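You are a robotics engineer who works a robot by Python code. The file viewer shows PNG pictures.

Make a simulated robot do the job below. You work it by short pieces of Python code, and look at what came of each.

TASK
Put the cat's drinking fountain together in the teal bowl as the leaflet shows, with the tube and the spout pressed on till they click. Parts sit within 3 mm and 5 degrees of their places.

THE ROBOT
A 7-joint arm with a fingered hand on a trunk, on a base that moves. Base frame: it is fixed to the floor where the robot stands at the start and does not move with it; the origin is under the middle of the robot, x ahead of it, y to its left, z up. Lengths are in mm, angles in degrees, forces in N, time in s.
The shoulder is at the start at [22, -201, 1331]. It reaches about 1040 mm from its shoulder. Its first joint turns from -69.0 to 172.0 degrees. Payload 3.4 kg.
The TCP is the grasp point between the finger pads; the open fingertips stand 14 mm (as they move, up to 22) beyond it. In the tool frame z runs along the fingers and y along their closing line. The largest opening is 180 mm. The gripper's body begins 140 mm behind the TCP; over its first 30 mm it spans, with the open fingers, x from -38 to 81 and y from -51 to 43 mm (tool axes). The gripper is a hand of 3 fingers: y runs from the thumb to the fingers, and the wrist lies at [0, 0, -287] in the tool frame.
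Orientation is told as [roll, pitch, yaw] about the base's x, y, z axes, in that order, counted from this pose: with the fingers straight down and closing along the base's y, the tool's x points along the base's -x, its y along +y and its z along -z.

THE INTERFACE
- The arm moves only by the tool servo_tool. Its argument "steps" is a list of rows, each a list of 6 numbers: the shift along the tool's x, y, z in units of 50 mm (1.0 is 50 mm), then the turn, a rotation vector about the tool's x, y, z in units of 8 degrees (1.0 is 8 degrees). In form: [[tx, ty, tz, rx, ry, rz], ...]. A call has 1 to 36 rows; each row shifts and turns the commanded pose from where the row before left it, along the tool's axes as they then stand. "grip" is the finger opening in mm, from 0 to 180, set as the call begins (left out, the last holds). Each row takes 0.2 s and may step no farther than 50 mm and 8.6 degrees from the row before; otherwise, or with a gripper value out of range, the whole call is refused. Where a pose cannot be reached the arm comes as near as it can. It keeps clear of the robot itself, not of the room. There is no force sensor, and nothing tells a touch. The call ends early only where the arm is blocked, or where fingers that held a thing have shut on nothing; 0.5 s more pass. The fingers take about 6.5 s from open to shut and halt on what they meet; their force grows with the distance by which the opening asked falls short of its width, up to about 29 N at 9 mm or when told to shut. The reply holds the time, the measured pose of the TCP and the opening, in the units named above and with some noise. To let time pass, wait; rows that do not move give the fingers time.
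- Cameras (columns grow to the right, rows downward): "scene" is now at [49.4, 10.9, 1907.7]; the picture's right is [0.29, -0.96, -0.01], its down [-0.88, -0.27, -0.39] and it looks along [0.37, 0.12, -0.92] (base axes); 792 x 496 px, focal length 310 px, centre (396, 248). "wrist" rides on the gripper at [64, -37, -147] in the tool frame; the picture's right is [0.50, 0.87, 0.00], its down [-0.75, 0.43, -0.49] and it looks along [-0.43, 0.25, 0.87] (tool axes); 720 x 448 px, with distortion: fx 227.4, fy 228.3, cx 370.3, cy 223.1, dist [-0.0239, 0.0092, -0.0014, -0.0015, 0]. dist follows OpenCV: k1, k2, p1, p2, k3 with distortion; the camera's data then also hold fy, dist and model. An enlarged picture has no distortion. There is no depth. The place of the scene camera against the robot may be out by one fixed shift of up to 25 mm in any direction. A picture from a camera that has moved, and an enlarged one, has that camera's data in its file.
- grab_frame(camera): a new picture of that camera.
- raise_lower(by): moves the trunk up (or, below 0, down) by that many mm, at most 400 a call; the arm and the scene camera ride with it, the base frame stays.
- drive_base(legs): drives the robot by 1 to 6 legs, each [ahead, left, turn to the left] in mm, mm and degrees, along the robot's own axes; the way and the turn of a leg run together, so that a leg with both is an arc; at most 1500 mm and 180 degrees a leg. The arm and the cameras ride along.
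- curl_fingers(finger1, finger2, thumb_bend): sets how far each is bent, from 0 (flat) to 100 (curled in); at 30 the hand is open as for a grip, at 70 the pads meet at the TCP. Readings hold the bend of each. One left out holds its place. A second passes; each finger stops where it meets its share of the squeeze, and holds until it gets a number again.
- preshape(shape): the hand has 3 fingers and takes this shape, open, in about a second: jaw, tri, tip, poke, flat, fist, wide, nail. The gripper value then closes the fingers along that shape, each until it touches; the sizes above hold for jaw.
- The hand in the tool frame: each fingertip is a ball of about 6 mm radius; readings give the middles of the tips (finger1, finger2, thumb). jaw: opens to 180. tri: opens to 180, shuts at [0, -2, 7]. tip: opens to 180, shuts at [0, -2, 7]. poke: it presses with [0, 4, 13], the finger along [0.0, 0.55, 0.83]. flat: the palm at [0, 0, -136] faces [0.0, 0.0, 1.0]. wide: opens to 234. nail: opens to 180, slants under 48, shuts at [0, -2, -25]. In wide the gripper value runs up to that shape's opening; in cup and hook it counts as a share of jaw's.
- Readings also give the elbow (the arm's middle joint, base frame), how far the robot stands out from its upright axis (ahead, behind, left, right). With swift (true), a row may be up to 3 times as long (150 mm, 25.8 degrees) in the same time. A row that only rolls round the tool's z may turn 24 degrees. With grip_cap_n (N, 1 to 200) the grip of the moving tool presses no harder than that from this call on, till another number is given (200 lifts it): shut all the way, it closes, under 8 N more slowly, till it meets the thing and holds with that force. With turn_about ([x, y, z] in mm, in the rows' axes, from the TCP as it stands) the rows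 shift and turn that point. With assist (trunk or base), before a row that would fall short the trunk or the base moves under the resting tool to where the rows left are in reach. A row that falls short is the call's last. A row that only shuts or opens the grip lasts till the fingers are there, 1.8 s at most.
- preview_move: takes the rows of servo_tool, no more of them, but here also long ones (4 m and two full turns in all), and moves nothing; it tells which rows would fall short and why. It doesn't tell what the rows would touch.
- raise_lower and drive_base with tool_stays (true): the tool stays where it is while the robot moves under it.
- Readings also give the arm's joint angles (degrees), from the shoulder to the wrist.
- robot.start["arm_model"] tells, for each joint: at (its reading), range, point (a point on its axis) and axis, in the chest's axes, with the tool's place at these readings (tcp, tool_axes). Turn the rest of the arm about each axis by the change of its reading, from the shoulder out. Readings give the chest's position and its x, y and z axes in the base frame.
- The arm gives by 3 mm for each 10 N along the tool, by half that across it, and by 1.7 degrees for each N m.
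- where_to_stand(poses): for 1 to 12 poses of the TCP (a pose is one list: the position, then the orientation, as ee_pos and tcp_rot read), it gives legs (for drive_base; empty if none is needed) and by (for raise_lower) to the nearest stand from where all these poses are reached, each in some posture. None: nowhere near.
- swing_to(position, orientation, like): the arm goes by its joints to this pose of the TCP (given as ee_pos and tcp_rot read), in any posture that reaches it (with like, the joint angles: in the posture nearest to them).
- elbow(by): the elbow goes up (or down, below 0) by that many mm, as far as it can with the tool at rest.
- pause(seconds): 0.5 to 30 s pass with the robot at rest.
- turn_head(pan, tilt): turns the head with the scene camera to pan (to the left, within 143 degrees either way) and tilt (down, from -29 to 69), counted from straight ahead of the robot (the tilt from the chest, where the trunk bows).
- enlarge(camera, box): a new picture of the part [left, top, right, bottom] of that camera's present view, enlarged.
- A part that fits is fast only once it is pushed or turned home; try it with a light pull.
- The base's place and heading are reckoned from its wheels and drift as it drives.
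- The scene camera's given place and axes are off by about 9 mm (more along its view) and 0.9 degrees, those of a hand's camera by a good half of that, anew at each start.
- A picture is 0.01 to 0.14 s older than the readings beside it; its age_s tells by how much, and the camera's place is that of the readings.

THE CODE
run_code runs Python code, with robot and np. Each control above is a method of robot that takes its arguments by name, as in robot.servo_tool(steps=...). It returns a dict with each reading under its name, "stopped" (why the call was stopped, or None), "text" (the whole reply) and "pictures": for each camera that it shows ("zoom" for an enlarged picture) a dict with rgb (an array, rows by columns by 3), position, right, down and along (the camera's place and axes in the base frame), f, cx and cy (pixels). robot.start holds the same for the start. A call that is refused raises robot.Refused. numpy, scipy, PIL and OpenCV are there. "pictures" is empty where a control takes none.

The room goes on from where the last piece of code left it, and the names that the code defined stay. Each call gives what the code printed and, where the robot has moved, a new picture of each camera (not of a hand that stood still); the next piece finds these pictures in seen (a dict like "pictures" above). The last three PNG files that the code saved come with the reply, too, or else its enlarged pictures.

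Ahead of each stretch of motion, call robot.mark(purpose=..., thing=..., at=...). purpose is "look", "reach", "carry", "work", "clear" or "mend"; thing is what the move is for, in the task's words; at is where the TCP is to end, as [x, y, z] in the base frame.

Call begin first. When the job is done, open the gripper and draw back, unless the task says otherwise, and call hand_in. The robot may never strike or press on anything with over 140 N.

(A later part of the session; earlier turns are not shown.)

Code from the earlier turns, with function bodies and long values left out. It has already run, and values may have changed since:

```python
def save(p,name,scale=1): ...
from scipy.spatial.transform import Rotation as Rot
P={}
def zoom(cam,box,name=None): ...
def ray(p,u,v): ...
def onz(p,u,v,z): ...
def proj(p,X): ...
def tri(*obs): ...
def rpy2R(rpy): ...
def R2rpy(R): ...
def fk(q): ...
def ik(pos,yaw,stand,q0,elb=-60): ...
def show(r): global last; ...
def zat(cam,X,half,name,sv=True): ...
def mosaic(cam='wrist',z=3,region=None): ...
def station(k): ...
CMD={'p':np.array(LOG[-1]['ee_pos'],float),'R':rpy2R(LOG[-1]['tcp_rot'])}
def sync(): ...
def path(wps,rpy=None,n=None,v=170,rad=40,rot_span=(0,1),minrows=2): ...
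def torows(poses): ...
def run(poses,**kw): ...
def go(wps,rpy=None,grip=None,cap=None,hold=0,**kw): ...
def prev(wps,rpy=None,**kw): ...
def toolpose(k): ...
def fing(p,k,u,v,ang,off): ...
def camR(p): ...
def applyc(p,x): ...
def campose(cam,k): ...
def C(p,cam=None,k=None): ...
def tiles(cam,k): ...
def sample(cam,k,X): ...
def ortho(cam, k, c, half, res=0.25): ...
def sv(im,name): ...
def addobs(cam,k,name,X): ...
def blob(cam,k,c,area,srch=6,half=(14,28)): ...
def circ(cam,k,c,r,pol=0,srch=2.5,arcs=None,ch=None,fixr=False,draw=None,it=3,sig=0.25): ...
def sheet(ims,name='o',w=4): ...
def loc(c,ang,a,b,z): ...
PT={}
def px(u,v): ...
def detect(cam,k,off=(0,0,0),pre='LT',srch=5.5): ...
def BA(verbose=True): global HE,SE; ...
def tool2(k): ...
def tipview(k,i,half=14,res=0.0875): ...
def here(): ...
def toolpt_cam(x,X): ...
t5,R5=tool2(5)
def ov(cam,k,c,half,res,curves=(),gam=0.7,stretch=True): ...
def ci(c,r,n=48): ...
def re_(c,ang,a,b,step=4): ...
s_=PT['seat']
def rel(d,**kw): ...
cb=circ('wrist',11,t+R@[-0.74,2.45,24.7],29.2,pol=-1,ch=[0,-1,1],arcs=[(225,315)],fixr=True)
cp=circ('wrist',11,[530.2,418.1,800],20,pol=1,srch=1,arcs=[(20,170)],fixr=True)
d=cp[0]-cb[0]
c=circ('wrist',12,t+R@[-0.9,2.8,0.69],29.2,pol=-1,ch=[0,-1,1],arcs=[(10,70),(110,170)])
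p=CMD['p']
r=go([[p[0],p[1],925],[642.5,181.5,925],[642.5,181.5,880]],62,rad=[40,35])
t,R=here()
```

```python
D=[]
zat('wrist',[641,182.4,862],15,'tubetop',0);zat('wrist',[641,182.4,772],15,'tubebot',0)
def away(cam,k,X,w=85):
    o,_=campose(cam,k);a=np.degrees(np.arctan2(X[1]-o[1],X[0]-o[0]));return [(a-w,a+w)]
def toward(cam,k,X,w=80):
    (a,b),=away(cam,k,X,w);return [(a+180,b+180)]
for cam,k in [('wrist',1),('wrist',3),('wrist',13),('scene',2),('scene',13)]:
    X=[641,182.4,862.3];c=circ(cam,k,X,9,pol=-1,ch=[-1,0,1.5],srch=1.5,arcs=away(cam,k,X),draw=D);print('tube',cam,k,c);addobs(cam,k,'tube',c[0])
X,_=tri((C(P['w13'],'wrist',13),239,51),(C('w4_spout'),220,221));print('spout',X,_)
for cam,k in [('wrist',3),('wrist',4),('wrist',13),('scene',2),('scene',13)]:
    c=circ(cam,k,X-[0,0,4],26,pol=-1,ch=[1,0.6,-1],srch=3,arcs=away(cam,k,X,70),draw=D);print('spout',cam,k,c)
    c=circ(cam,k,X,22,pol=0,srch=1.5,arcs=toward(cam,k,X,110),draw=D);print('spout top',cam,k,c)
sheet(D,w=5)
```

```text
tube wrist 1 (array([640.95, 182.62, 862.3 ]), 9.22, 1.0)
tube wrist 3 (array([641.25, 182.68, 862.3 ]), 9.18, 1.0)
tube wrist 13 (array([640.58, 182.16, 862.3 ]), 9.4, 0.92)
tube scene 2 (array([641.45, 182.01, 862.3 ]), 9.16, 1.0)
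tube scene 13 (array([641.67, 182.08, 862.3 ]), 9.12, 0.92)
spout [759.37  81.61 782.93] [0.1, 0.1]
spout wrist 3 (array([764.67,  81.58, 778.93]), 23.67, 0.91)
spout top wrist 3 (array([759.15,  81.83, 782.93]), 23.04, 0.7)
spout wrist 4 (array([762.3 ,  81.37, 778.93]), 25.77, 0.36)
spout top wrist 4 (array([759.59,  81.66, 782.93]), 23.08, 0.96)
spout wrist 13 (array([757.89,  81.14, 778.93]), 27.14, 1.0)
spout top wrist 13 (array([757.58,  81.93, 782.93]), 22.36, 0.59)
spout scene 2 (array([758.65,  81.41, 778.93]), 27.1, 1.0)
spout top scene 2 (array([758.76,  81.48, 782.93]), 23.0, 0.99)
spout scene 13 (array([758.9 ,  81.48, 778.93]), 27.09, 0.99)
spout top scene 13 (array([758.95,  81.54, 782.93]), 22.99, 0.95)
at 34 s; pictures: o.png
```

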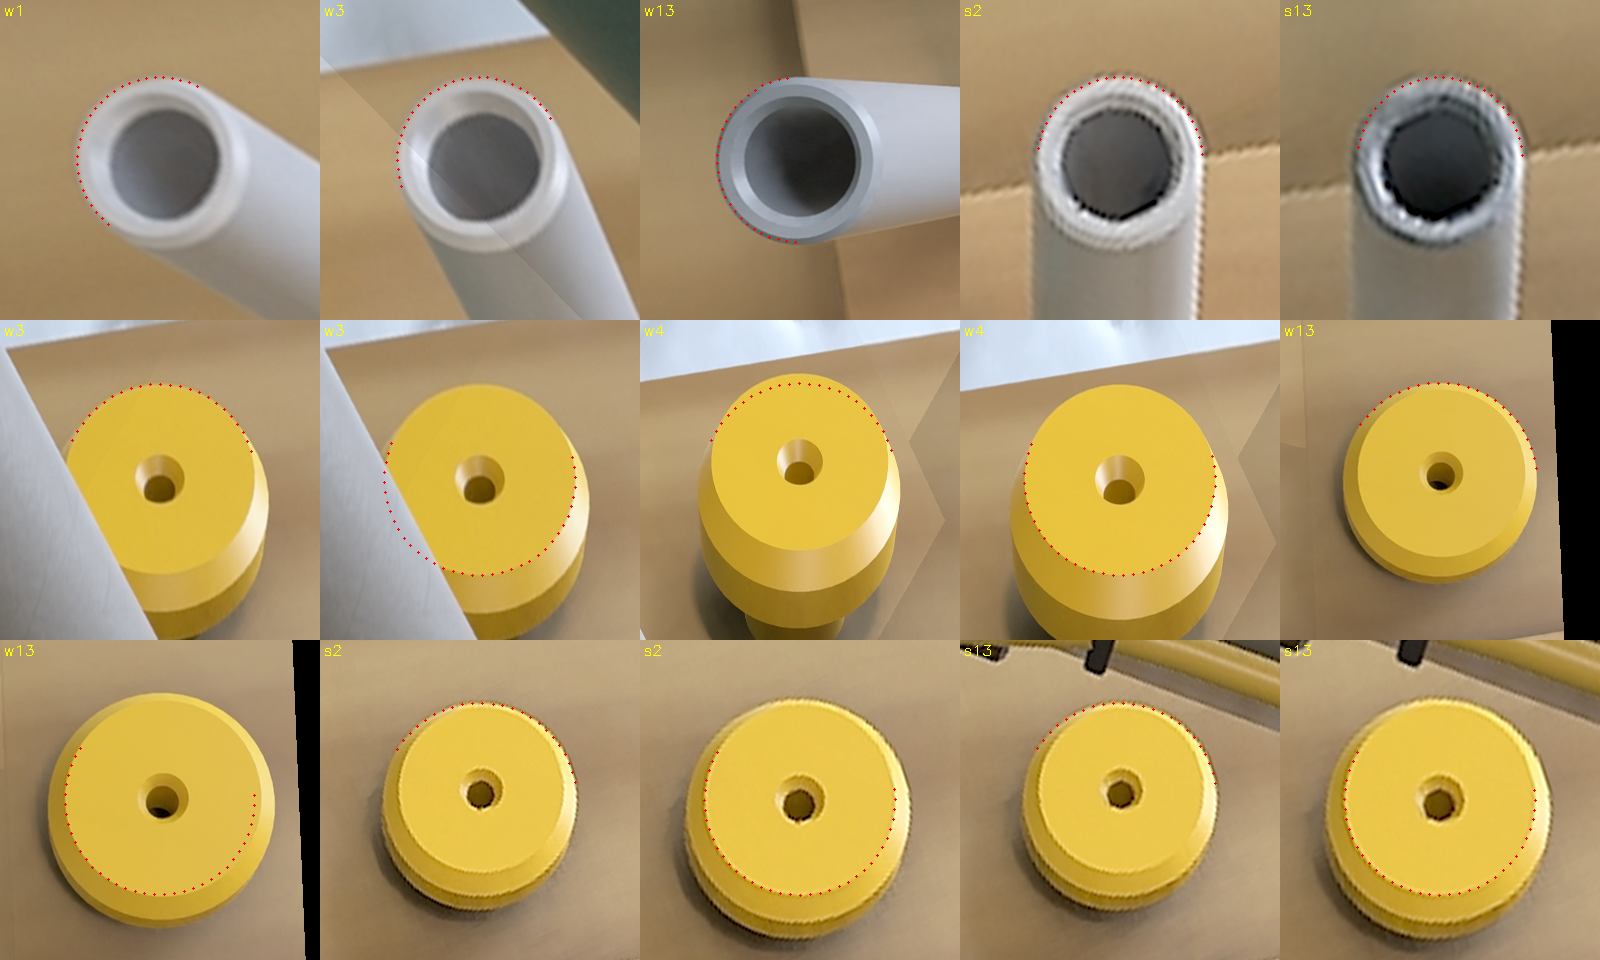

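```python
for cam,k in [('wrist',3),('wrist',4),('wrist',13),('scene',2),('scene',13)]:
    X=[758.3,81.3,782.9] if k==13 and cam=='wrist' else [759,81.6,782.9]
    c=circ(cam,k,X,23.05,pol=0,srch=0.8);print('spout top',cam,k,c);addobs(cam,k,'spout',c[0])
for cam,k in [('wrist',13),('scene',13)]:
    X=[530,418,799];c=circ(cam,k,X,29.15,pol=-1,ch=[0,-1,1],srch=2,arcs=away(cam,k,X));print('ring2',cam,k,c);addobs(cam,k,'ring2',c[0])
BA()
t,R=tool2(13)
X=[641,182.4,861.5];c=circ('wrist',13,X,9.4,pol=-1,ch=[-1,0,1.5],srch=1.5,arcs=away('wrist',13,X));print(c,R.T@(c[0]-t))
X=[641,182.4,771];cb=circ('wrist',13,X,9.4,pol=-1,ch=[-1,0,1.5],srch=1.5,arcs=toward('wrist',13,X));print(cb,R.T@(cb[0]-t))
```

```text
spout top wrist 3 (array([759.23,  81.85, 782.9 ]), 23.08, 0.77)
spout top wrist 4 (array([759.65,  81.67, 782.9 ]), 23.09, 0.98)
spout top wrist 13 (array([757.94,  81.17, 782.9 ]), 23.08, 1.0)
spout top scene 2 (array([758.82,  81.48, 782.9 ]), 23.02, 0.94)
spout top scene 13 (array([759.01,  81.53, 782.9 ]), 23.0, 0.91)
ring2 wrist 13 (array([528.92, 417.66, 799.  ]), 29.03, 0.91)
ring2 scene 13 (array([530.08, 417.82, 799.  ]), 28.99, 1.0)
HE [ 1.06 -0.49  0.25 -0.31 -0.19 -0.29] [0.41 0.57 1.74 0.06 0.06 0.07]
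SE [-11.    11.55 -22.41  -0.77   0.41  -0.13] [2.13 2.52 1.94 0.13 0.12 0.08]
rms 0.3033005313414404 [(('wrist', 1), 'T08', 1.3), (('scene', 2), 'T03', 1.0), (('scene', 2), 'T04', 0.9), (('wrist', 6), 'ring', 0.8)]
('scene', 1) [-0.01 -0.02 -0.    0.01 -0.   -0.  ] 15
('scene', 13) [ 0.    0.01  0.02 -0.01 -0.   -0.  ] 20
('scene', 2) [-0.01  0.    0.   -0.    0.    0.01] 24
('scene', 6) [ 0.    0.   -0.02 -0.    0.   -0.  ] 7
('scene', 9) [ 0.01  0.   -0.   -0.    0.   -0.  ] 5
('wrist', 1) [-0.29 -0.   -0.3  -0.01 -0.03  0.03] 22
('wrist', 13) [-0.09  0.04  0.18 -0.02 -0.04 -0.02] 8
('wrist', 2) [ 0.38  0.04 -0.09 -0.01  0.06 -0.03] 23
('wrist', 3) [ 0.14  0.    0.44 -0.01  0.01  0.05] 17
('wrist', 4) [-0.31  0.2  -0.07 -0.   -0.05 -0.01] 6
('wrist', 6) [ 0.1  -0.34 -0.16  0.05  0.03 -0.02] 2
('wrist', 9) [ 0.13  0.07  0.01 -0.01  0.01  0.  ] 1
{'L00': [414.0, -83.3, 780.7], 'L04': [477.0, -72.9, 780.7], 'L10': [391.3, 54.6, 780.7], 'L14': [454.3, 65.0, 780.7], 'T04': [638.3, -36.4, 774.0], 'T08': [682.7, -28.9, 774.0], 'T14': [618.7, 81.9, 774.0], 'T18': [663.1, 89.4, 774.0], 'lhub': [434.3, -9.6, 794.5], 'ring': [285.5, 400.1, 786.0], 'ring2': [529.8, 416.9, 800.3], 'seat': [531.0, 417.5, 776.0], 'spout': [757.6, 81.0, 785.0], 'thub': [626.6, 22.4, 792.8], 'tube': [640.9, 181.8, 863.5]}
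(array([640.87, 182.63, 861.5 ]), 9.49, 0.93) [-0.88  3.   17.53]
(array([640.75, 181.52, 771.  ]), 9.41, 0.96) [  0.14   2.14 108.03]
at 34 s; pictures: none, as the robot has not moved
```

```python
t10,R10=tool2(10);c=circ('wrist',10,PT['ring'],29.2,pol=-1,ch=[-1,0,1],arcs=[(10,70),(110,170)]);print(c,R10.T@(c[0]-t10))
c=circ('wrist',5,[491,156,801],19.93,pol=1,arcs=[(-20,140)]);print(c,R5.T@(c[0]-t5))
GC=np.array([-0.4,1.8,0])
CMD['p'],CMD['R']=here()
tg=np.array([640.8,181.8,826])-rpy2R([0,0,62])@GC
r=go([tg],62,grip=30,n=7)
t,R=here();print(t,R2rpy(R))
station(14);zat('wrist',t,50,'tube');zat('wrist',[641,182,863],12,'tubetop',0);zat('wrist',[641,182,772],15,'tubebot',0)
def tubefit(k,top,bot,D=None):
    t,R=tool2(k)
    c=circ('wrist',k,top,9.4,pol=0,srch=1.5,arcs=away('wrist',k,top),draw=D);print('top',c,R.T@(c[0]-t))
    cb=circ('wrist',k,bot,9.4,pol=0,srch=2,arcs=toward('wrist',k,bot),draw=D);print('bot',cb,R.T@(cb[0]-t));return c,cb
D=[];tubefit(14,[640.8,181.8,863.2],[640.8,181.8,771.8],D);sheet(D)
```

```text
(array([285.19, 400.7 , 785.96]), 29.18, 1.0) [-0.39  2.13 -0.25]
(array([490.87, 156.13, 801.  ]), 19.9, 0.95) [-0.45  1.96 -0.53]
{'stopped': None, 'clock': 36.0, 'ee_pos': [642.7, 181.9, 826.1], 'tcp_rot': [0.2, 0.0, 62.1], 'opening': 29.3, 'fingertips': [[17.5, 9.8, 6.7], [-18.5, 10.3, 7.0], [-0.3, -21.1, 7.8]], 'joint angles': [84.9, 28.7, -83.6, 94.3, 80.9, -92.0, -78.3], 'elbow': [444.4, -129.4, 1111.6], 'robot x, y, heading': [-3.2, 162.1, 9.0], 'chest position': [32.4, 162.7, 1170.7]}
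cmd [642.2 180.6 826. ] [ 0.  0. 62.] err [0.5 1.3 0.1]
[643.83 180.66 826.93] [ 0.09 -0.03 62.12]
top (array([642.46, 181.22, 863.2 ]), 9.27, 0.94) [  0.12   1.52 -36.27]
bot (array([642.41, 180.13, 771.8 ]), 9.46, 1.0) [ 1.16  0.92 55.13]
at 36 s; pictures: scene, wrist, w14_tube.png, o.png
```

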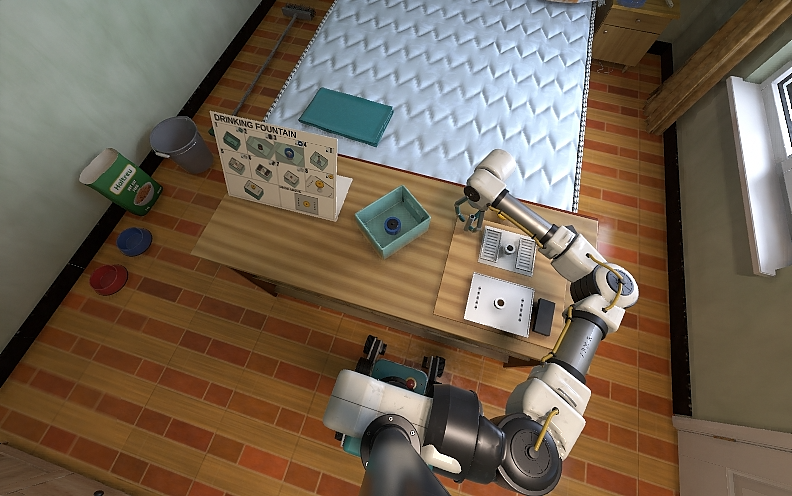

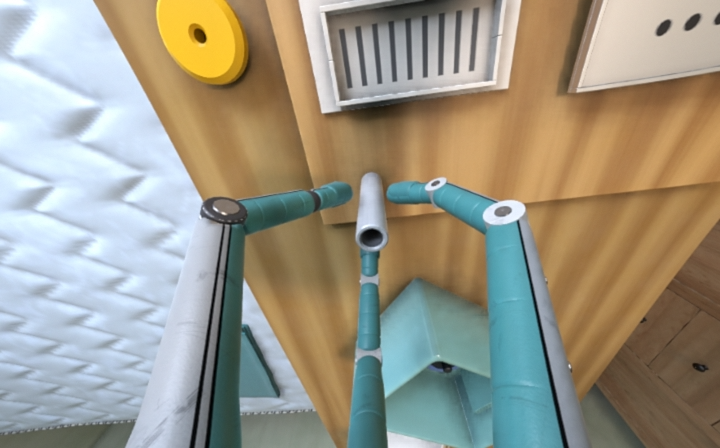

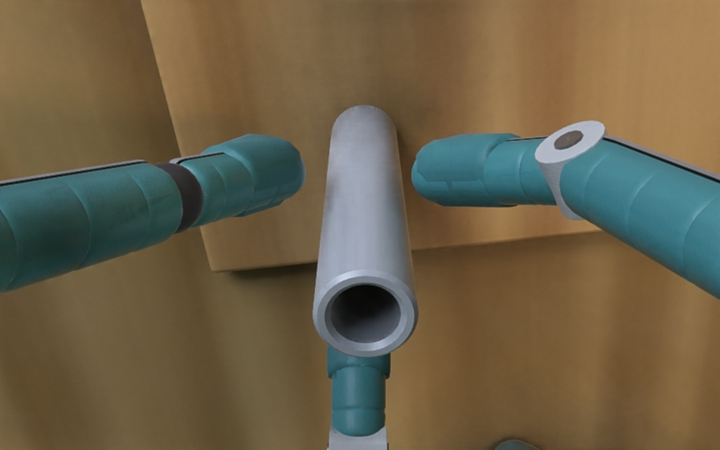

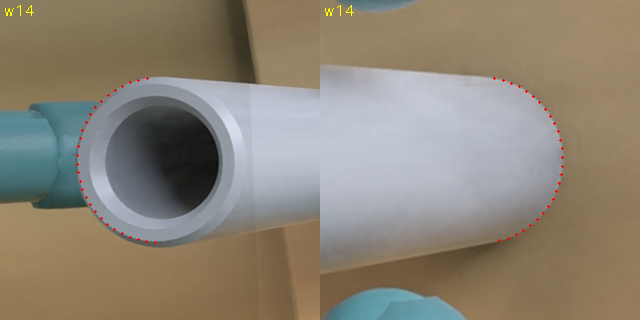

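```python
mosaic()
r=rel([0.1,-1.5,0],n=1)
r=robot.servo_tool(steps=[[0]*6],grip=0,grip_cap_n=22);show(r)
t,R=here();print(t,R2rpy(R))
station(15);zat('wrist',t,50,'tube');zat('wrist',[641,182,863],12,'tubetop',0);zat('wrist',[641,182,772],15,'tubebot',0);zat('scene',[660,190,825],70,'tube')
D=[];tubefit(15,t+R@[-0.4,2,-37],t+R@[-0.4,2,54.4],D);sheet(D)
```

```text
{'stopped': None, 'clock': 36.6, 'ee_pos': [641.2, 181.7, 824.1], 'tcp_rot': [0.1, -0.1, 62.2], 'opening': 29.3, 'fingertips': [[17.5, 9.8, 6.7], [-18.5, 10.3, 7.0], [-0.3, -21.1, 7.8]], 'joint angles': [84.8, 29.0, -83.6, 94.6, 80.8, -92.0, -78.2], 'elbow': [444.7, -129.6, 1108.2], 'robot x, y, heading': [-3.2, 162.2, 9.0], 'chest position': [32.3, 162.6, 1170.7]}
cmd [643.93 179.16 826.93] [ 0.09 -0.03 62.12] err [-2.73  2.54 -2.83]
{'stopped': None, 'clock': 38.1, 'ee_pos': [641.2, 181.6, 824.0], 'tcp_rot': [0.2, 0.0, 62.2], 'opening': 15.3, 'fingertips': [[12.5, 7.3, 7.6], [-11.2, 8.0, 6.4], [0.1, -10.2, 5.8]], 'joint angles': [84.8, 29.0, -83.6, 94.6, 80.8, -92.0, -78.3], 'elbow': [444.7, -129.6, 1108.2], 'robot x, y, heading': [-3.2, 162.2, 9.0], 'chest position': [32.4, 162.7, 1170.7]}
[643.22 179.16 827.28] [ 0.18 -0.11 62.13]
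top (array([639.86, 181.91, 864.29]), 8.26, 0.52) [ -0.93   4.37 -36.99]
bot (array([643.28, 179.92, 772.89]), 9.53, 1.0) [-0.59  0.13 54.39]
at 38 s; pictures: scene, wrist, w15_tube.png, s15_tube.png, o.png
```

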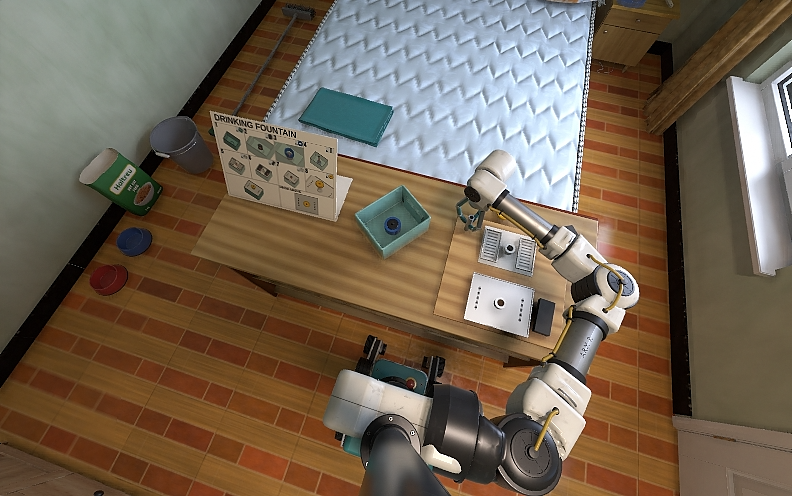

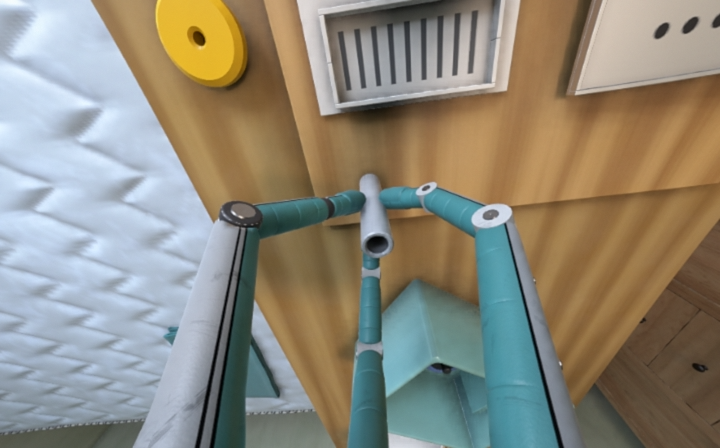

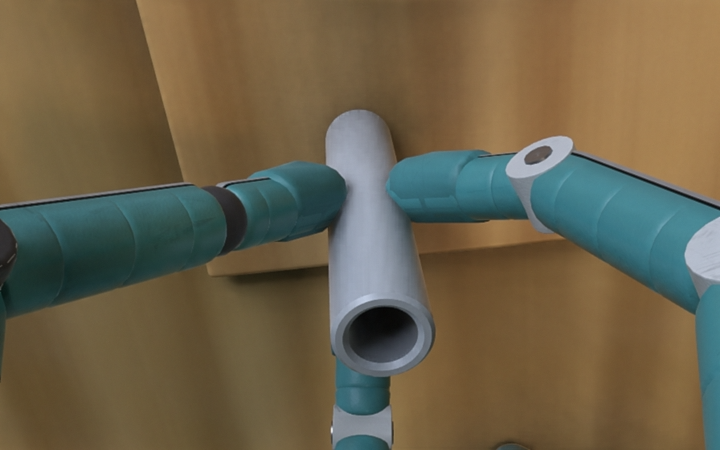

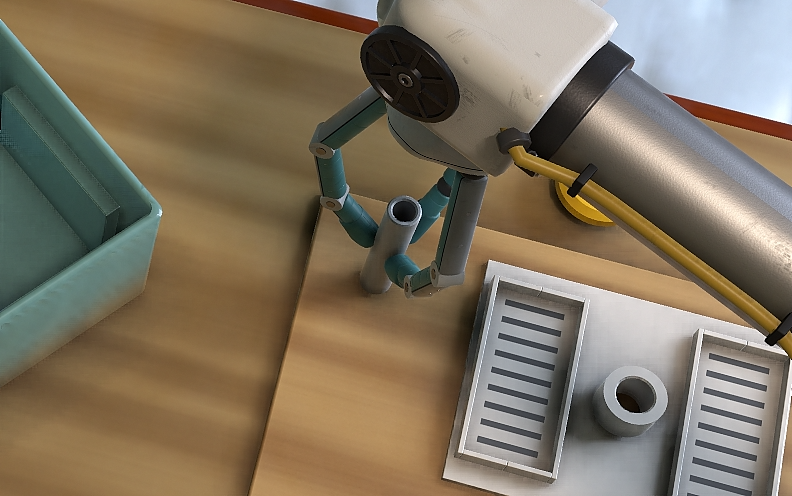

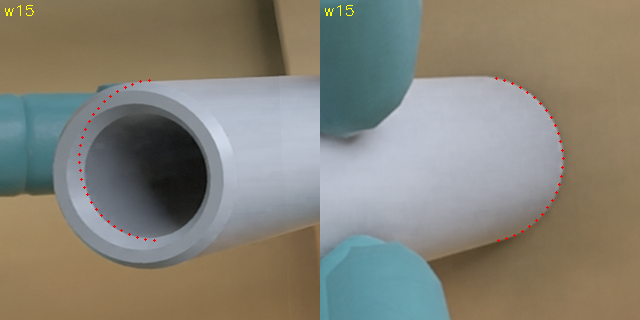

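```python
D=[];c,cb=tubefit(15,t+R@[-0.8,6.2,-37],t+R@[-0.4,0.2,54.4],D)
a=R.T@(c[0]-cb[0]);a/=np.linalg.norm(a);print(np.degrees(a))
for k,top in [(14,[642.46,181.22,863.2]),(15,c[0]),(13,[640.9,181.8,863.2])]:
    top=np.array(top)
    print(k,circ('wrist',k,top,9.4,pol=0,srch=0.4,sig=0.1),circ('wrist',k,top-[0,0,0.3],6.3,pol=1,srch=0.6,sig=0.1))
for k,top in [(13,[640.9,181.8,863.2]),(15,c[0]-[2,-1,1])]:
    print(k,circ('scene',k,top,6.2,pol=1,srch=2,draw=D),circ('scene',k,[640.9,181.8,771.8],9.2,pol=0,srch=2,arcs=toward('scene',k,top),draw=D))
sheet(D,w=3)
```

```text
top (array([638.67, 183.6 , 864.3 ]), 9.37, 0.93) [ -1.87   6.21 -37.  ]
bot (array([643.27, 179.91, 772.88]), 9.52, 1.0) [-0.58  0.13 54.4 ]
[ -0.81   3.8  -57.16]
14 (array([642.27, 180.97, 863.2 ]), 9.5, 0.85) (array([642.2 , 181.16, 862.9 ]), 6.4, 0.87)
15 (array([638.63, 183.67, 864.3 ]), 9.3, 0.84) (array([638.26, 183.53, 864.  ]), 6.39, 0.91)
13 (array([640.87, 181.68, 863.2 ]), 9.33, 0.81) (array([640.76, 181.97, 862.9 ]), 6.34, 0.88)
13 (array([641.55, 181.46, 863.2 ]), 7.03, 0.73) (array([639.99, 181.78, 771.8 ]), 9.61, 0.81)
15 (array([637.45, 182.6 , 863.3 ]), 6.66, 0.72) (array([640.29, 180.69, 771.8 ]), 8.55, 0.79)
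at 38 s; pictures: o.png
```

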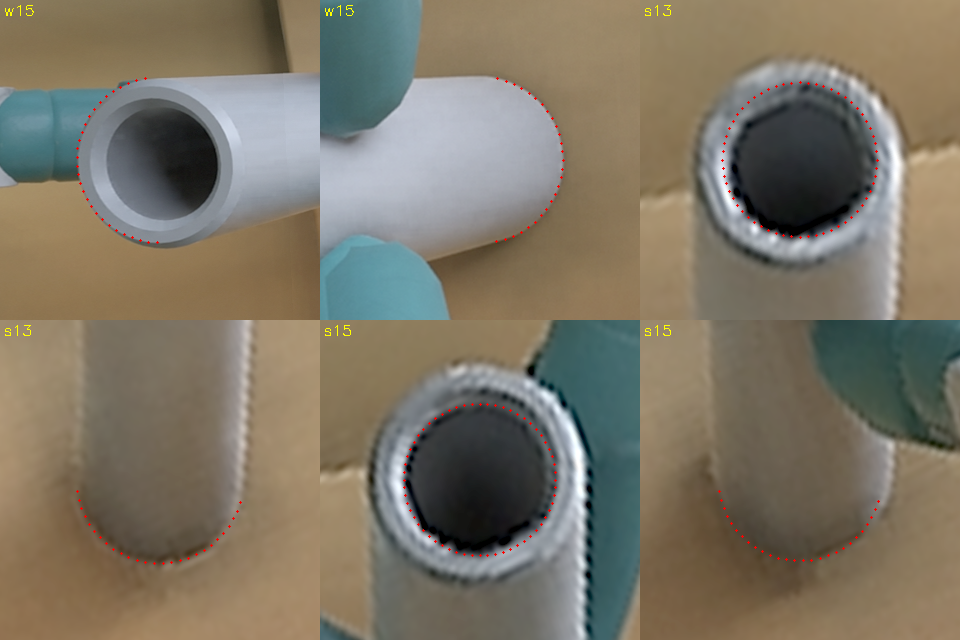

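```python
def upright(a,R):
    a=np.array(a,float);a/=np.linalg.norm(a);v=np.cross(a,[0,0,1]);return Rot.from_rotvec(v/np.linalg.norm(v)*np.arcsin(np.linalg.norm(v))).as_matrix()@R
t,R=here();CMD['p']=np.array([642.3,180,826]);CMD['R']=R
R1=upright([-4.6,2.6,91.4],R);print(R2rpy(R1))
tg=np.array([530,417.5,832])-R1@[-0.6,0.4,55.2];print(tg)
p=CMD['p'];wp=[[p[0],p[1],955],[tg[0],tg[1],955],tg]
prev(wp,R2rpy(R1),rad=[60,30])
robot.mark(purpose='carry',thing='tube',at=[float(tg[0]),float(tg[1]),858])
r=go(wp,R2rpy(R1),rad=[60,30],rot_span=(0.1,0.8))
t,R=here();print(t,R2rpy(R))
station(16);mosaic();zat('wrist',t+R@[0,0,20],55,'tube');zat('wrist',t+R@[-1.9,6.2,-37],12,'tubetop',0);zat('wrist',t+R@[0,0,70],15,'tubebot');zat('scene',[555,425,860],90,'tube',0);mosaic('scene',5,(330,170,600,345));detect('scene',16)
D=[];c,cb=tubefit(16,t+R@[-1.87,6.2,-37],t+R@[-0.6,0.13,54.4],D)
sv(np.hstack([ov('scene',16,[530,417.5,850],60,0.2,[ci(c[0],9.4,20),ci(cb[0],9.4,20),ci([530,417.5,801],20),ci([530,417.5,815.3],4.6,12)]),ov('wrist',16,[530,417.5,801],36,0.12,[ci(c[0],9.4,20),ci(cb[0],9.4,20),ci([530,417.5,801],20),ci([530,417.5,802.5],5.9,16)])]),'o')
```

```text
[ 3.49 -0.21 62.12]
[532.95 415.04 887.07]
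every row is in reach
fingertips at the last pose, as now bent (base frame): [[521.0, 409.0, 879.0], [531.0, 430.0, 879.0], [542.0, 411.0, 879.0]]
{'stopped': None, 'clock': 41.4, 'ee_pos': [534.0, 415.8, 886.7], 'tcp_rot': [3.2, -0.2, 62.1], 'opening': 15.0, 'fingertips': [[10.4, 6.6, 7.0], [-11.2, 8.0, 6.4], [0.1, -10.2, 5.8]], 'joint angles': [90.4, 1.6, -82.5, 85.0, 86.8, -95.1, -60.1], 'elbow': [452.2, 54.2, 1139.9], 'robot x, y, heading': [-3.2, 162.1, 9.0], 'chest position': [32.7, 166.9, 1169.8]}
cmd [532.95 415.04 887.07] [ 3.49 -0.21 62.12] err [ 1.05  0.76 -0.37]
[535.02 414.93 886.9 ] [ 3.16 -0.21 62.07]
scene 16 ['L10', 'L11', 'L12', 'L13', 'L14']
top (array([532.49, 418.71, 924.19]), 9.3, 0.92) [ -2.3    6.06 -37.01]
bot (array([532.38, 417.16, 832.59]), 9.54, 1.0) [-0.53  0.37 54.41]
at 41 s; pictures: scene, wrist, w16_tube.png, w16_tubebot.png, o.png
```

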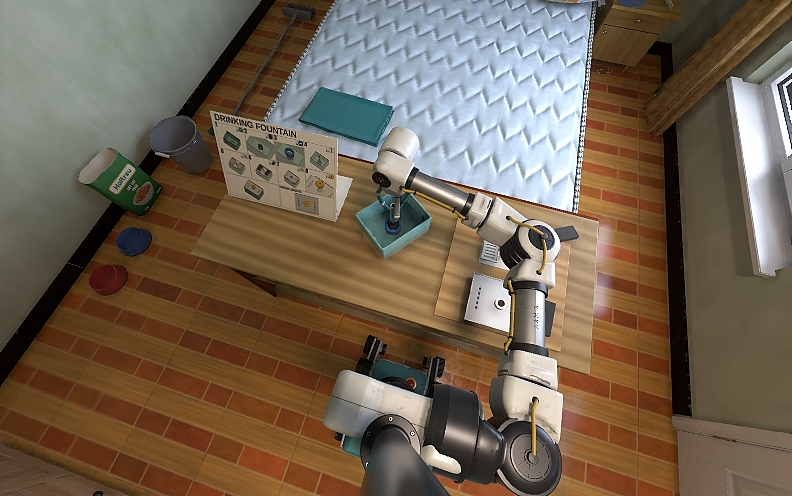

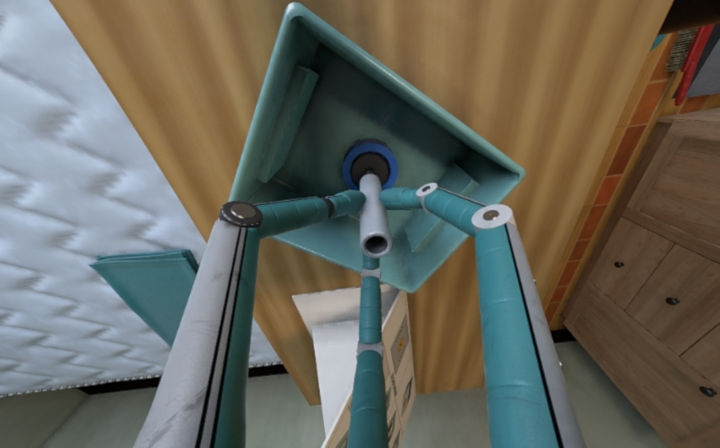

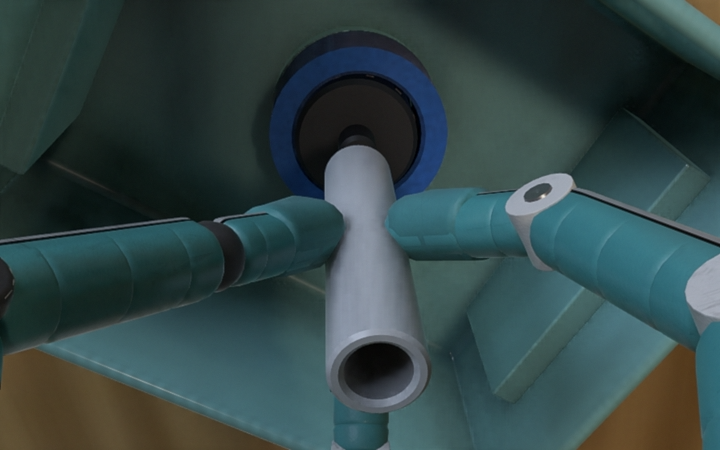

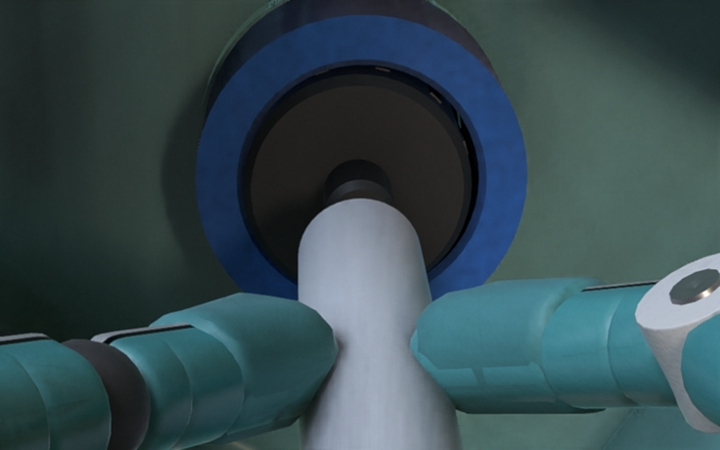

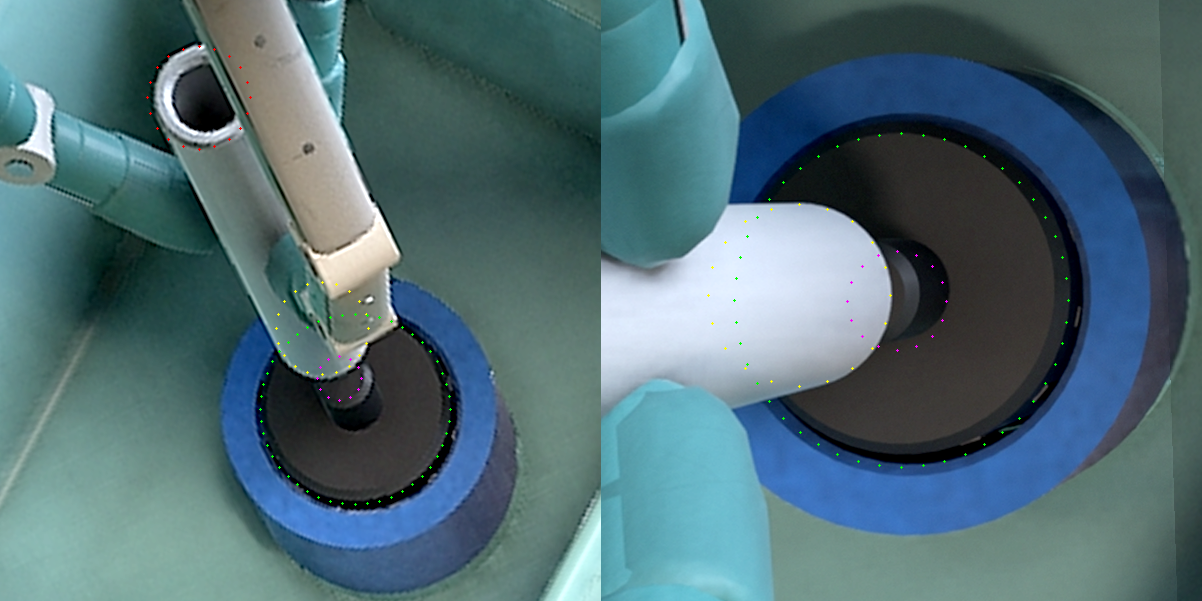

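```python
def lateral(items):
    # items: (cam,k,Xa,Xb): solve xy of (b-a) from the components across each view
    A=[];b=[]
    for cam,k,Xa,Xb in items:
        o,_=campose(cam,k);d=(np.array(Xa)-o)[:2];d/=np.linalg.norm(d);m=np.array([-d[1],d[0]]);A.append(m);b.append(m@(np.array(Xb)-Xa)[:2])
    return np.linalg.lstsq(np.array(A),np.array(b),rcond=None)[0]
D=[]
pw=circ('wrist',16,[531.6,417.5,802.5],18.5,pol=-1,srch=0.8,arcs=[(-220,0)],sig=0.15,draw=D);print(pw)
ps=circ('scene',16,[530.6,417.7,802.5],18.5,pol=-1,srch=0.6,arcs=[(90,320)],sig=0.2,draw=D);print(ps)
ts=circ('scene',16,cb[0]-[1,-0.3,0],9.4,pol=-1,srch=1.2,arcs=[(125,260)],fixr=True,draw=D);print(ts)
tt=circ('scene',16,c[0],9.2,pol=-1,srch=1.2,arcs=[(0,115)],fixr=True,draw=D);print(tt)
print(pw[0]-cb[0],ps[0]-ts[0],lateral([('wrist',16,cb[0],pw[0]),('scene',16,ts[0],ps[0])]))
print('lean',c[0]-cb[0],tt[0]-ts[0],lateral([('wrist',16,cb[0],c[0]),('scene',16,ts[0],tt[0])]))
sheet(D)
```

```text
(array([531.52, 417.24, 802.5 ]), 18.49, 1.0)
(array([530.79, 417.39, 802.5 ]), 18.48, 0.74)
(array([531.55, 417.2 , 832.59]), 9.4, 0.99)
(array([533.02, 417.6 , 924.19]), 9.2, 0.95)
[ -0.86   0.08 -30.09] [ -0.77   0.19 -30.09] [-0.87  0.14]
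lean [ 0.1   1.56 91.6 ] [ 1.47  0.39 91.6 ] [ 0.35 -0.17]
at 41 s; pictures: o.png
```

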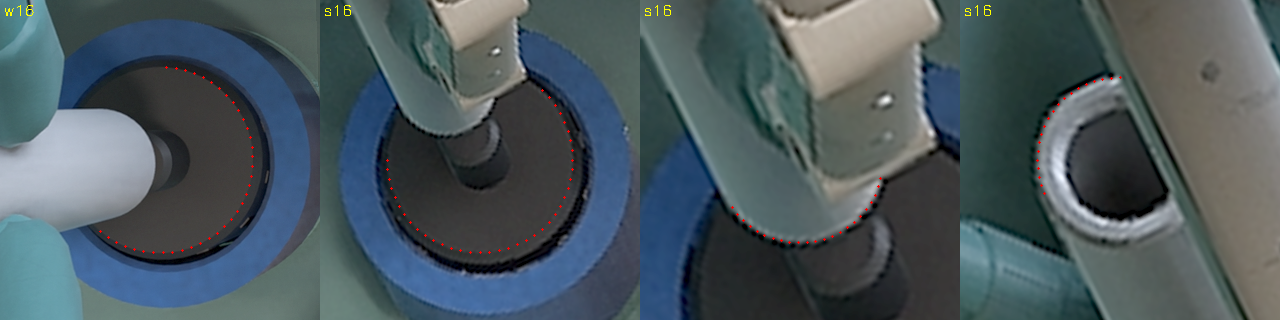

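```python
p=CMD['p'].copy();Z16=p.copy()
r=go([p+[-0.85,0.13,-8],p+[-0.85,0.13,-26]],n=6,rad=3)
def tubecheck(k):
    global t,R
    t,R=here();print(t,R2rpy(R))
    station(k);zat('wrist',t+R@[0,0,20],55,'tube');zat('wrist',t+R@[-1.9,6.2,-37],14,'tubetop',0);zat('wrist',[531,417,805],15,'tubebot',0);zat('scene',[540,420,850],90,'tube',0)
    c,cb=tubefit(k,t+R@[-2.3,6.06,-37],t+R@[-0.53,0.37,54.4])
    pw=circ('wrist',k,[531.2,417.4,802.5],18.5,pol=-1,srch=1.0,arcs=[(-200,-20)],sig=0.15);print('pump',pw)
    cur=[ci([530.8,417.4,803.3],9.4,20),ci([530.8,417.4,802.5],18.5),ci([530.8,417.4,897],9.4,20)]
    sv(np.hstack([ov('scene',k,[530,417.5,850],60,0.2,cur),ov('wrist',k,[530,417.5,801],36,0.12,[ci(pw[0]+[0,0,0.8],9.5,20),ci(pw[0],18.5)])]),'o')
    return c,cb,pw
_=tubecheck(17)
```

```text
{'stopped': None, 'clock': 42.9, 'ee_pos': [532.9, 416.6, 859.3], 'tcp_rot': [3.2, -0.2, 62.1], 'opening': 15.0, 'fingertips': [[10.4, 6.6, 7.0], [-11.2, 8.0, 6.4], [0.1, -10.2, 5.8]], 'joint angles': [88.2, 1.7, -84.0, 85.0, 84.7, -93.4, -60.3], 'elbow': [452.4, 50.6, 1125.7], 'robot x, y, heading': [-3.2, 162.2, 9.0], 'chest position': [32.7, 166.8, 1169.8]}
cmd [532.1  415.17 861.07] [ 3.49 -0.21 62.12] err [ 0.8   1.43 -1.77]
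[533.78 416.38 860.37] [ 3.11 -0.22 62.12]
top (array([531.14, 420.27, 897.65]), 9.25, 0.99) [ -2.35   6.17 -36.99]
bot (array([531.18, 418.59, 806.07]), 9.51, 1.0) [-0.53  0.38 54.4 ]
pump (array([530.35, 417.5 , 802.5 ]), 18.77, 0.58)
at 43 s; pictures: scene, wrist, w17_tube.png, o.png
```

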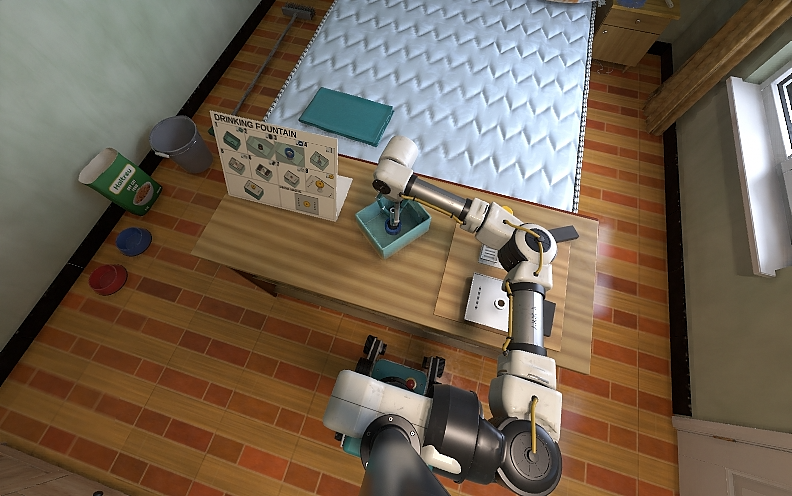

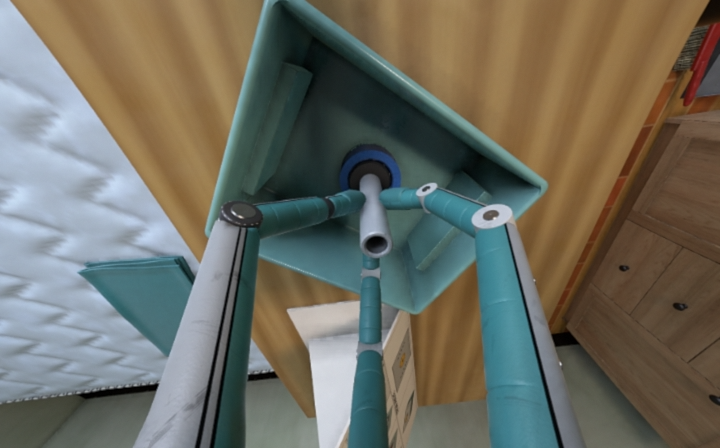

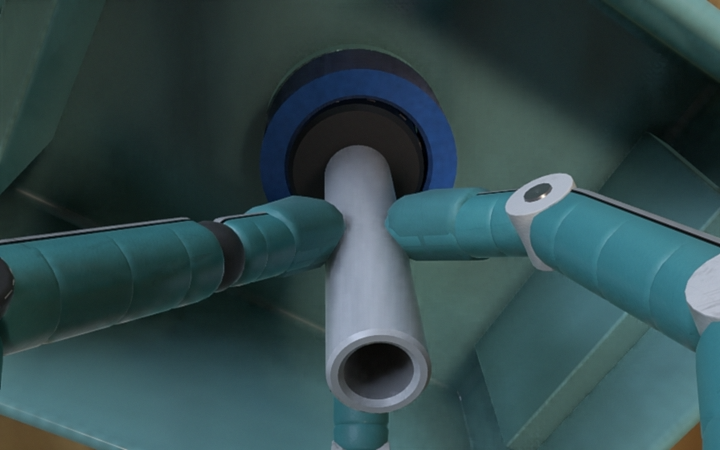

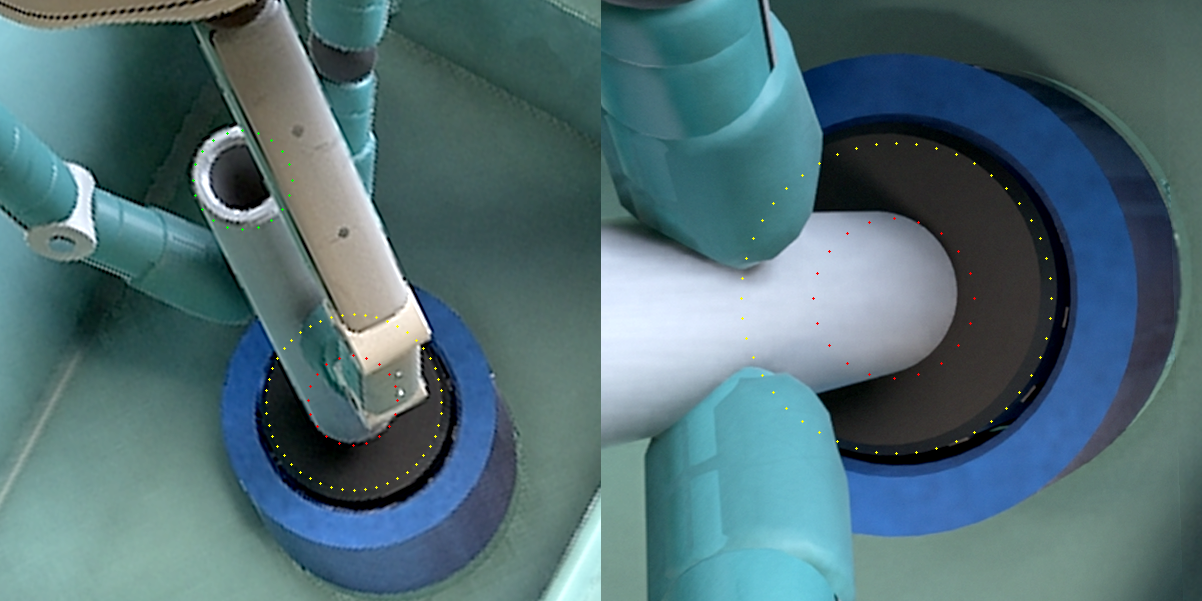

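```python
robot.mark(purpose='work',thing='tube',at=[532.1,415.2,857])
p=CMD['p'].copy()
r=go([p+[0,0,-9]],n=5,cap=200,grip=0,hold=1)
_=tubecheck(18)
```

```text
{'stopped': None, 'clock': 44.1, 'ee_pos': [532.9, 417.2, 855.8], 'tcp_rot': [3.2, -0.4, 62.0], 'opening': 15.3, 'fingertips': [[10.8, 7.5, 5.9], [-11.0, 8.0, 6.4], [0.1, -10.2, 5.8]], 'joint angles': [88.3, 1.8, -84.9, 84.9, 84.9, -92.4, -60.4], 'elbow': [454.5, 51.2, 1127.7], 'robot x, y, heading': [-3.2, 162.2, 9.0], 'chest position': [30.6, 166.1, 1169.7]}
cmd [532.1  415.17 852.07] [ 3.49 -0.21 62.12] err [0.8  2.03 3.73]
[532.82 415.11 855.27] [ 3.08 -0.42 62.02]
top (array([530.21, 419.57, 892.55]), 9.37, 1.0) [ -3.     6.4  -36.98]
bot (array([530.28, 417.64, 800.97]), 9.56, 1.0) [-0.65  0.51 54.41]
pump (array([530.36, 417.02, 802.5 ]), 18.44, 0.97)
at 44 s; pictures: scene, wrist, w18_tube.png, o.png
```

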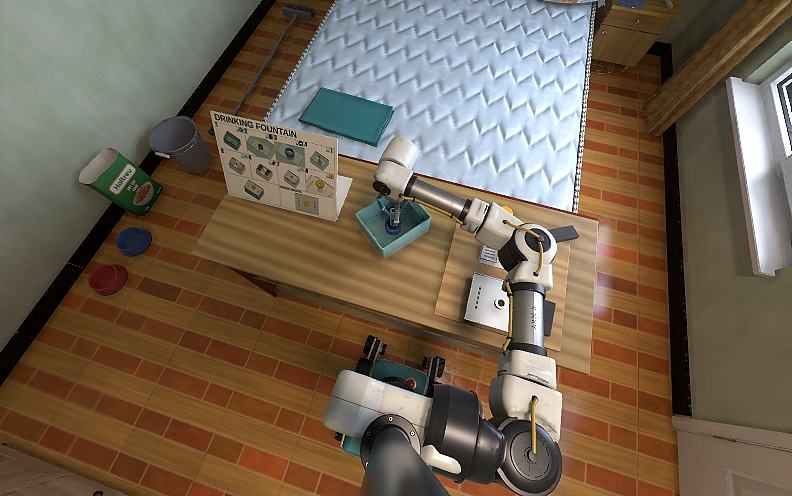

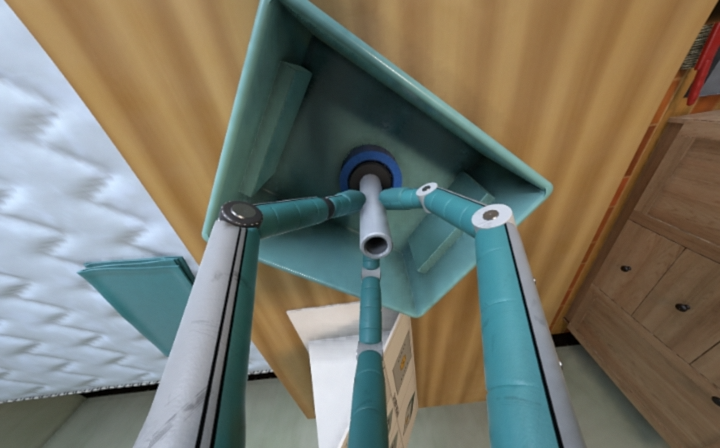

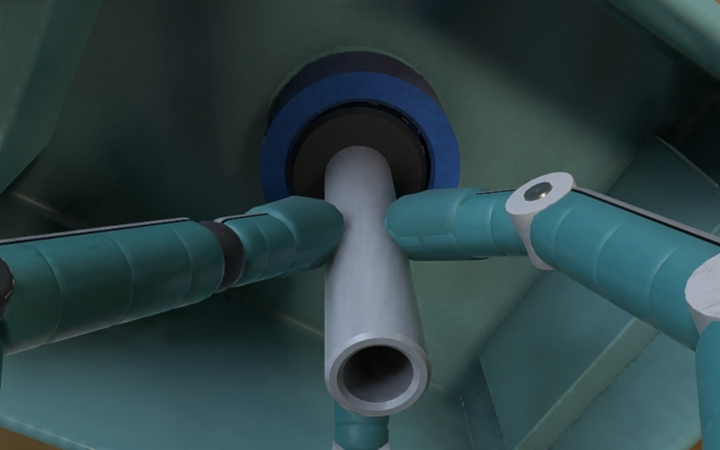

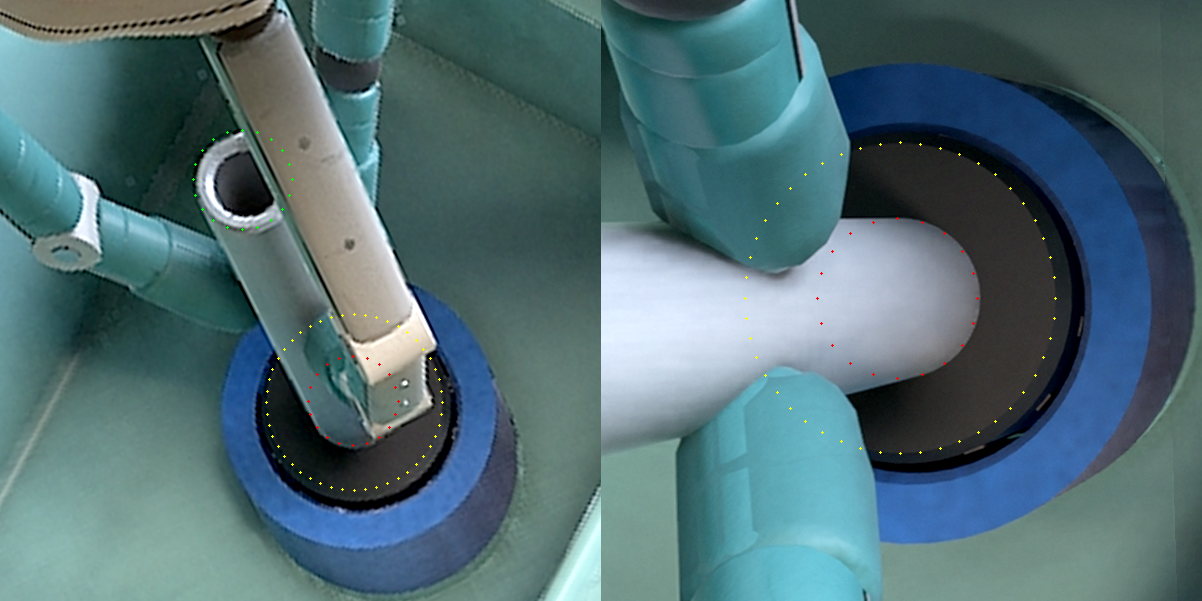

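```python
p=CMD['p'].copy()
r=go([p+[0,0,8.5]],n=4)
_=tubecheck(19)
for k in (16,17,18,19):
    pw=circ('wrist',k,[531.2,417.6,802.5],18.5,pol=-1,srch=1.4,arcs=[(-200,-20)],sig=0.15,ch=[1,0.5,-0.5])
    rg=circ('wrist',k,[530.5,417,800],29.15,pol=-1,srch=2,arcs=[(-200,0)],ch=[-1,0,1]);print(k,pw,rg,pw[0]-rg[0])
```

```text
{'stopped': None, 'clock': 45.3, 'ee_pos': [532.3, 415.6, 859.6], 'tcp_rot': [3.3, -0.2, 62.1], 'opening': 15.0, 'fingertips': [[10.8, 7.5, 5.9], [-11.0, 8.0, 6.4], [0.1, -10.2, 5.8]], 'joint angles': [88.6, 1.8, -84.6, 85.0, 85.2, -92.9, -60.3], 'elbow': [450.3, 51.9, 1127.2], 'robot x, y, heading': [-3.3, 162.2, 9.0], 'chest position': [30.9, 164.9, 1169.1]}
cmd [532.1  415.17 860.57] [ 3.49 -0.21 62.12] err [ 0.2   0.43 -0.97]
[533.15 413.72 859.68] [ 3.13 -0.23 62.04]
top (array([530.82, 417.24, 896.97]), 9.25, 1.0) [ -2.16   5.74 -37.02]
bot (array([530.5 , 415.99, 805.39]), 9.49, 1.0) [-0.55  0.45 54.4 ]
pump (array([530.33, 417.17, 802.5 ]), 18.79, 0.97)
16 (array([531.23, 418.01, 802.5 ]), 19.23, 0.68) (array([530.68, 416.89, 800.  ]), 29.04, 1.0) [0.55 1.12 2.5 ]
17 (array([530.39, 417.64, 802.5 ]), 18.8, 0.66) (array([530.57, 418.57, 800.  ]), 29.12, 0.96) [-0.18 -0.93  2.5 ]
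18 (array([530.36, 417.03, 802.5 ]), 18.45, 0.96) (array([529.58, 416.78, 800.  ]), 28.98, 0.94) [0.79 0.26 2.5 ]
19 (array([530.33, 417.15, 802.5 ]), 18.77, 0.98) (array([530.1 , 416.09, 800.  ]), 29.12, 0.97) [0.23 1.06 2.5 ]
at 45 s; pictures: scene, wrist, w19_tube.png, o.png
```

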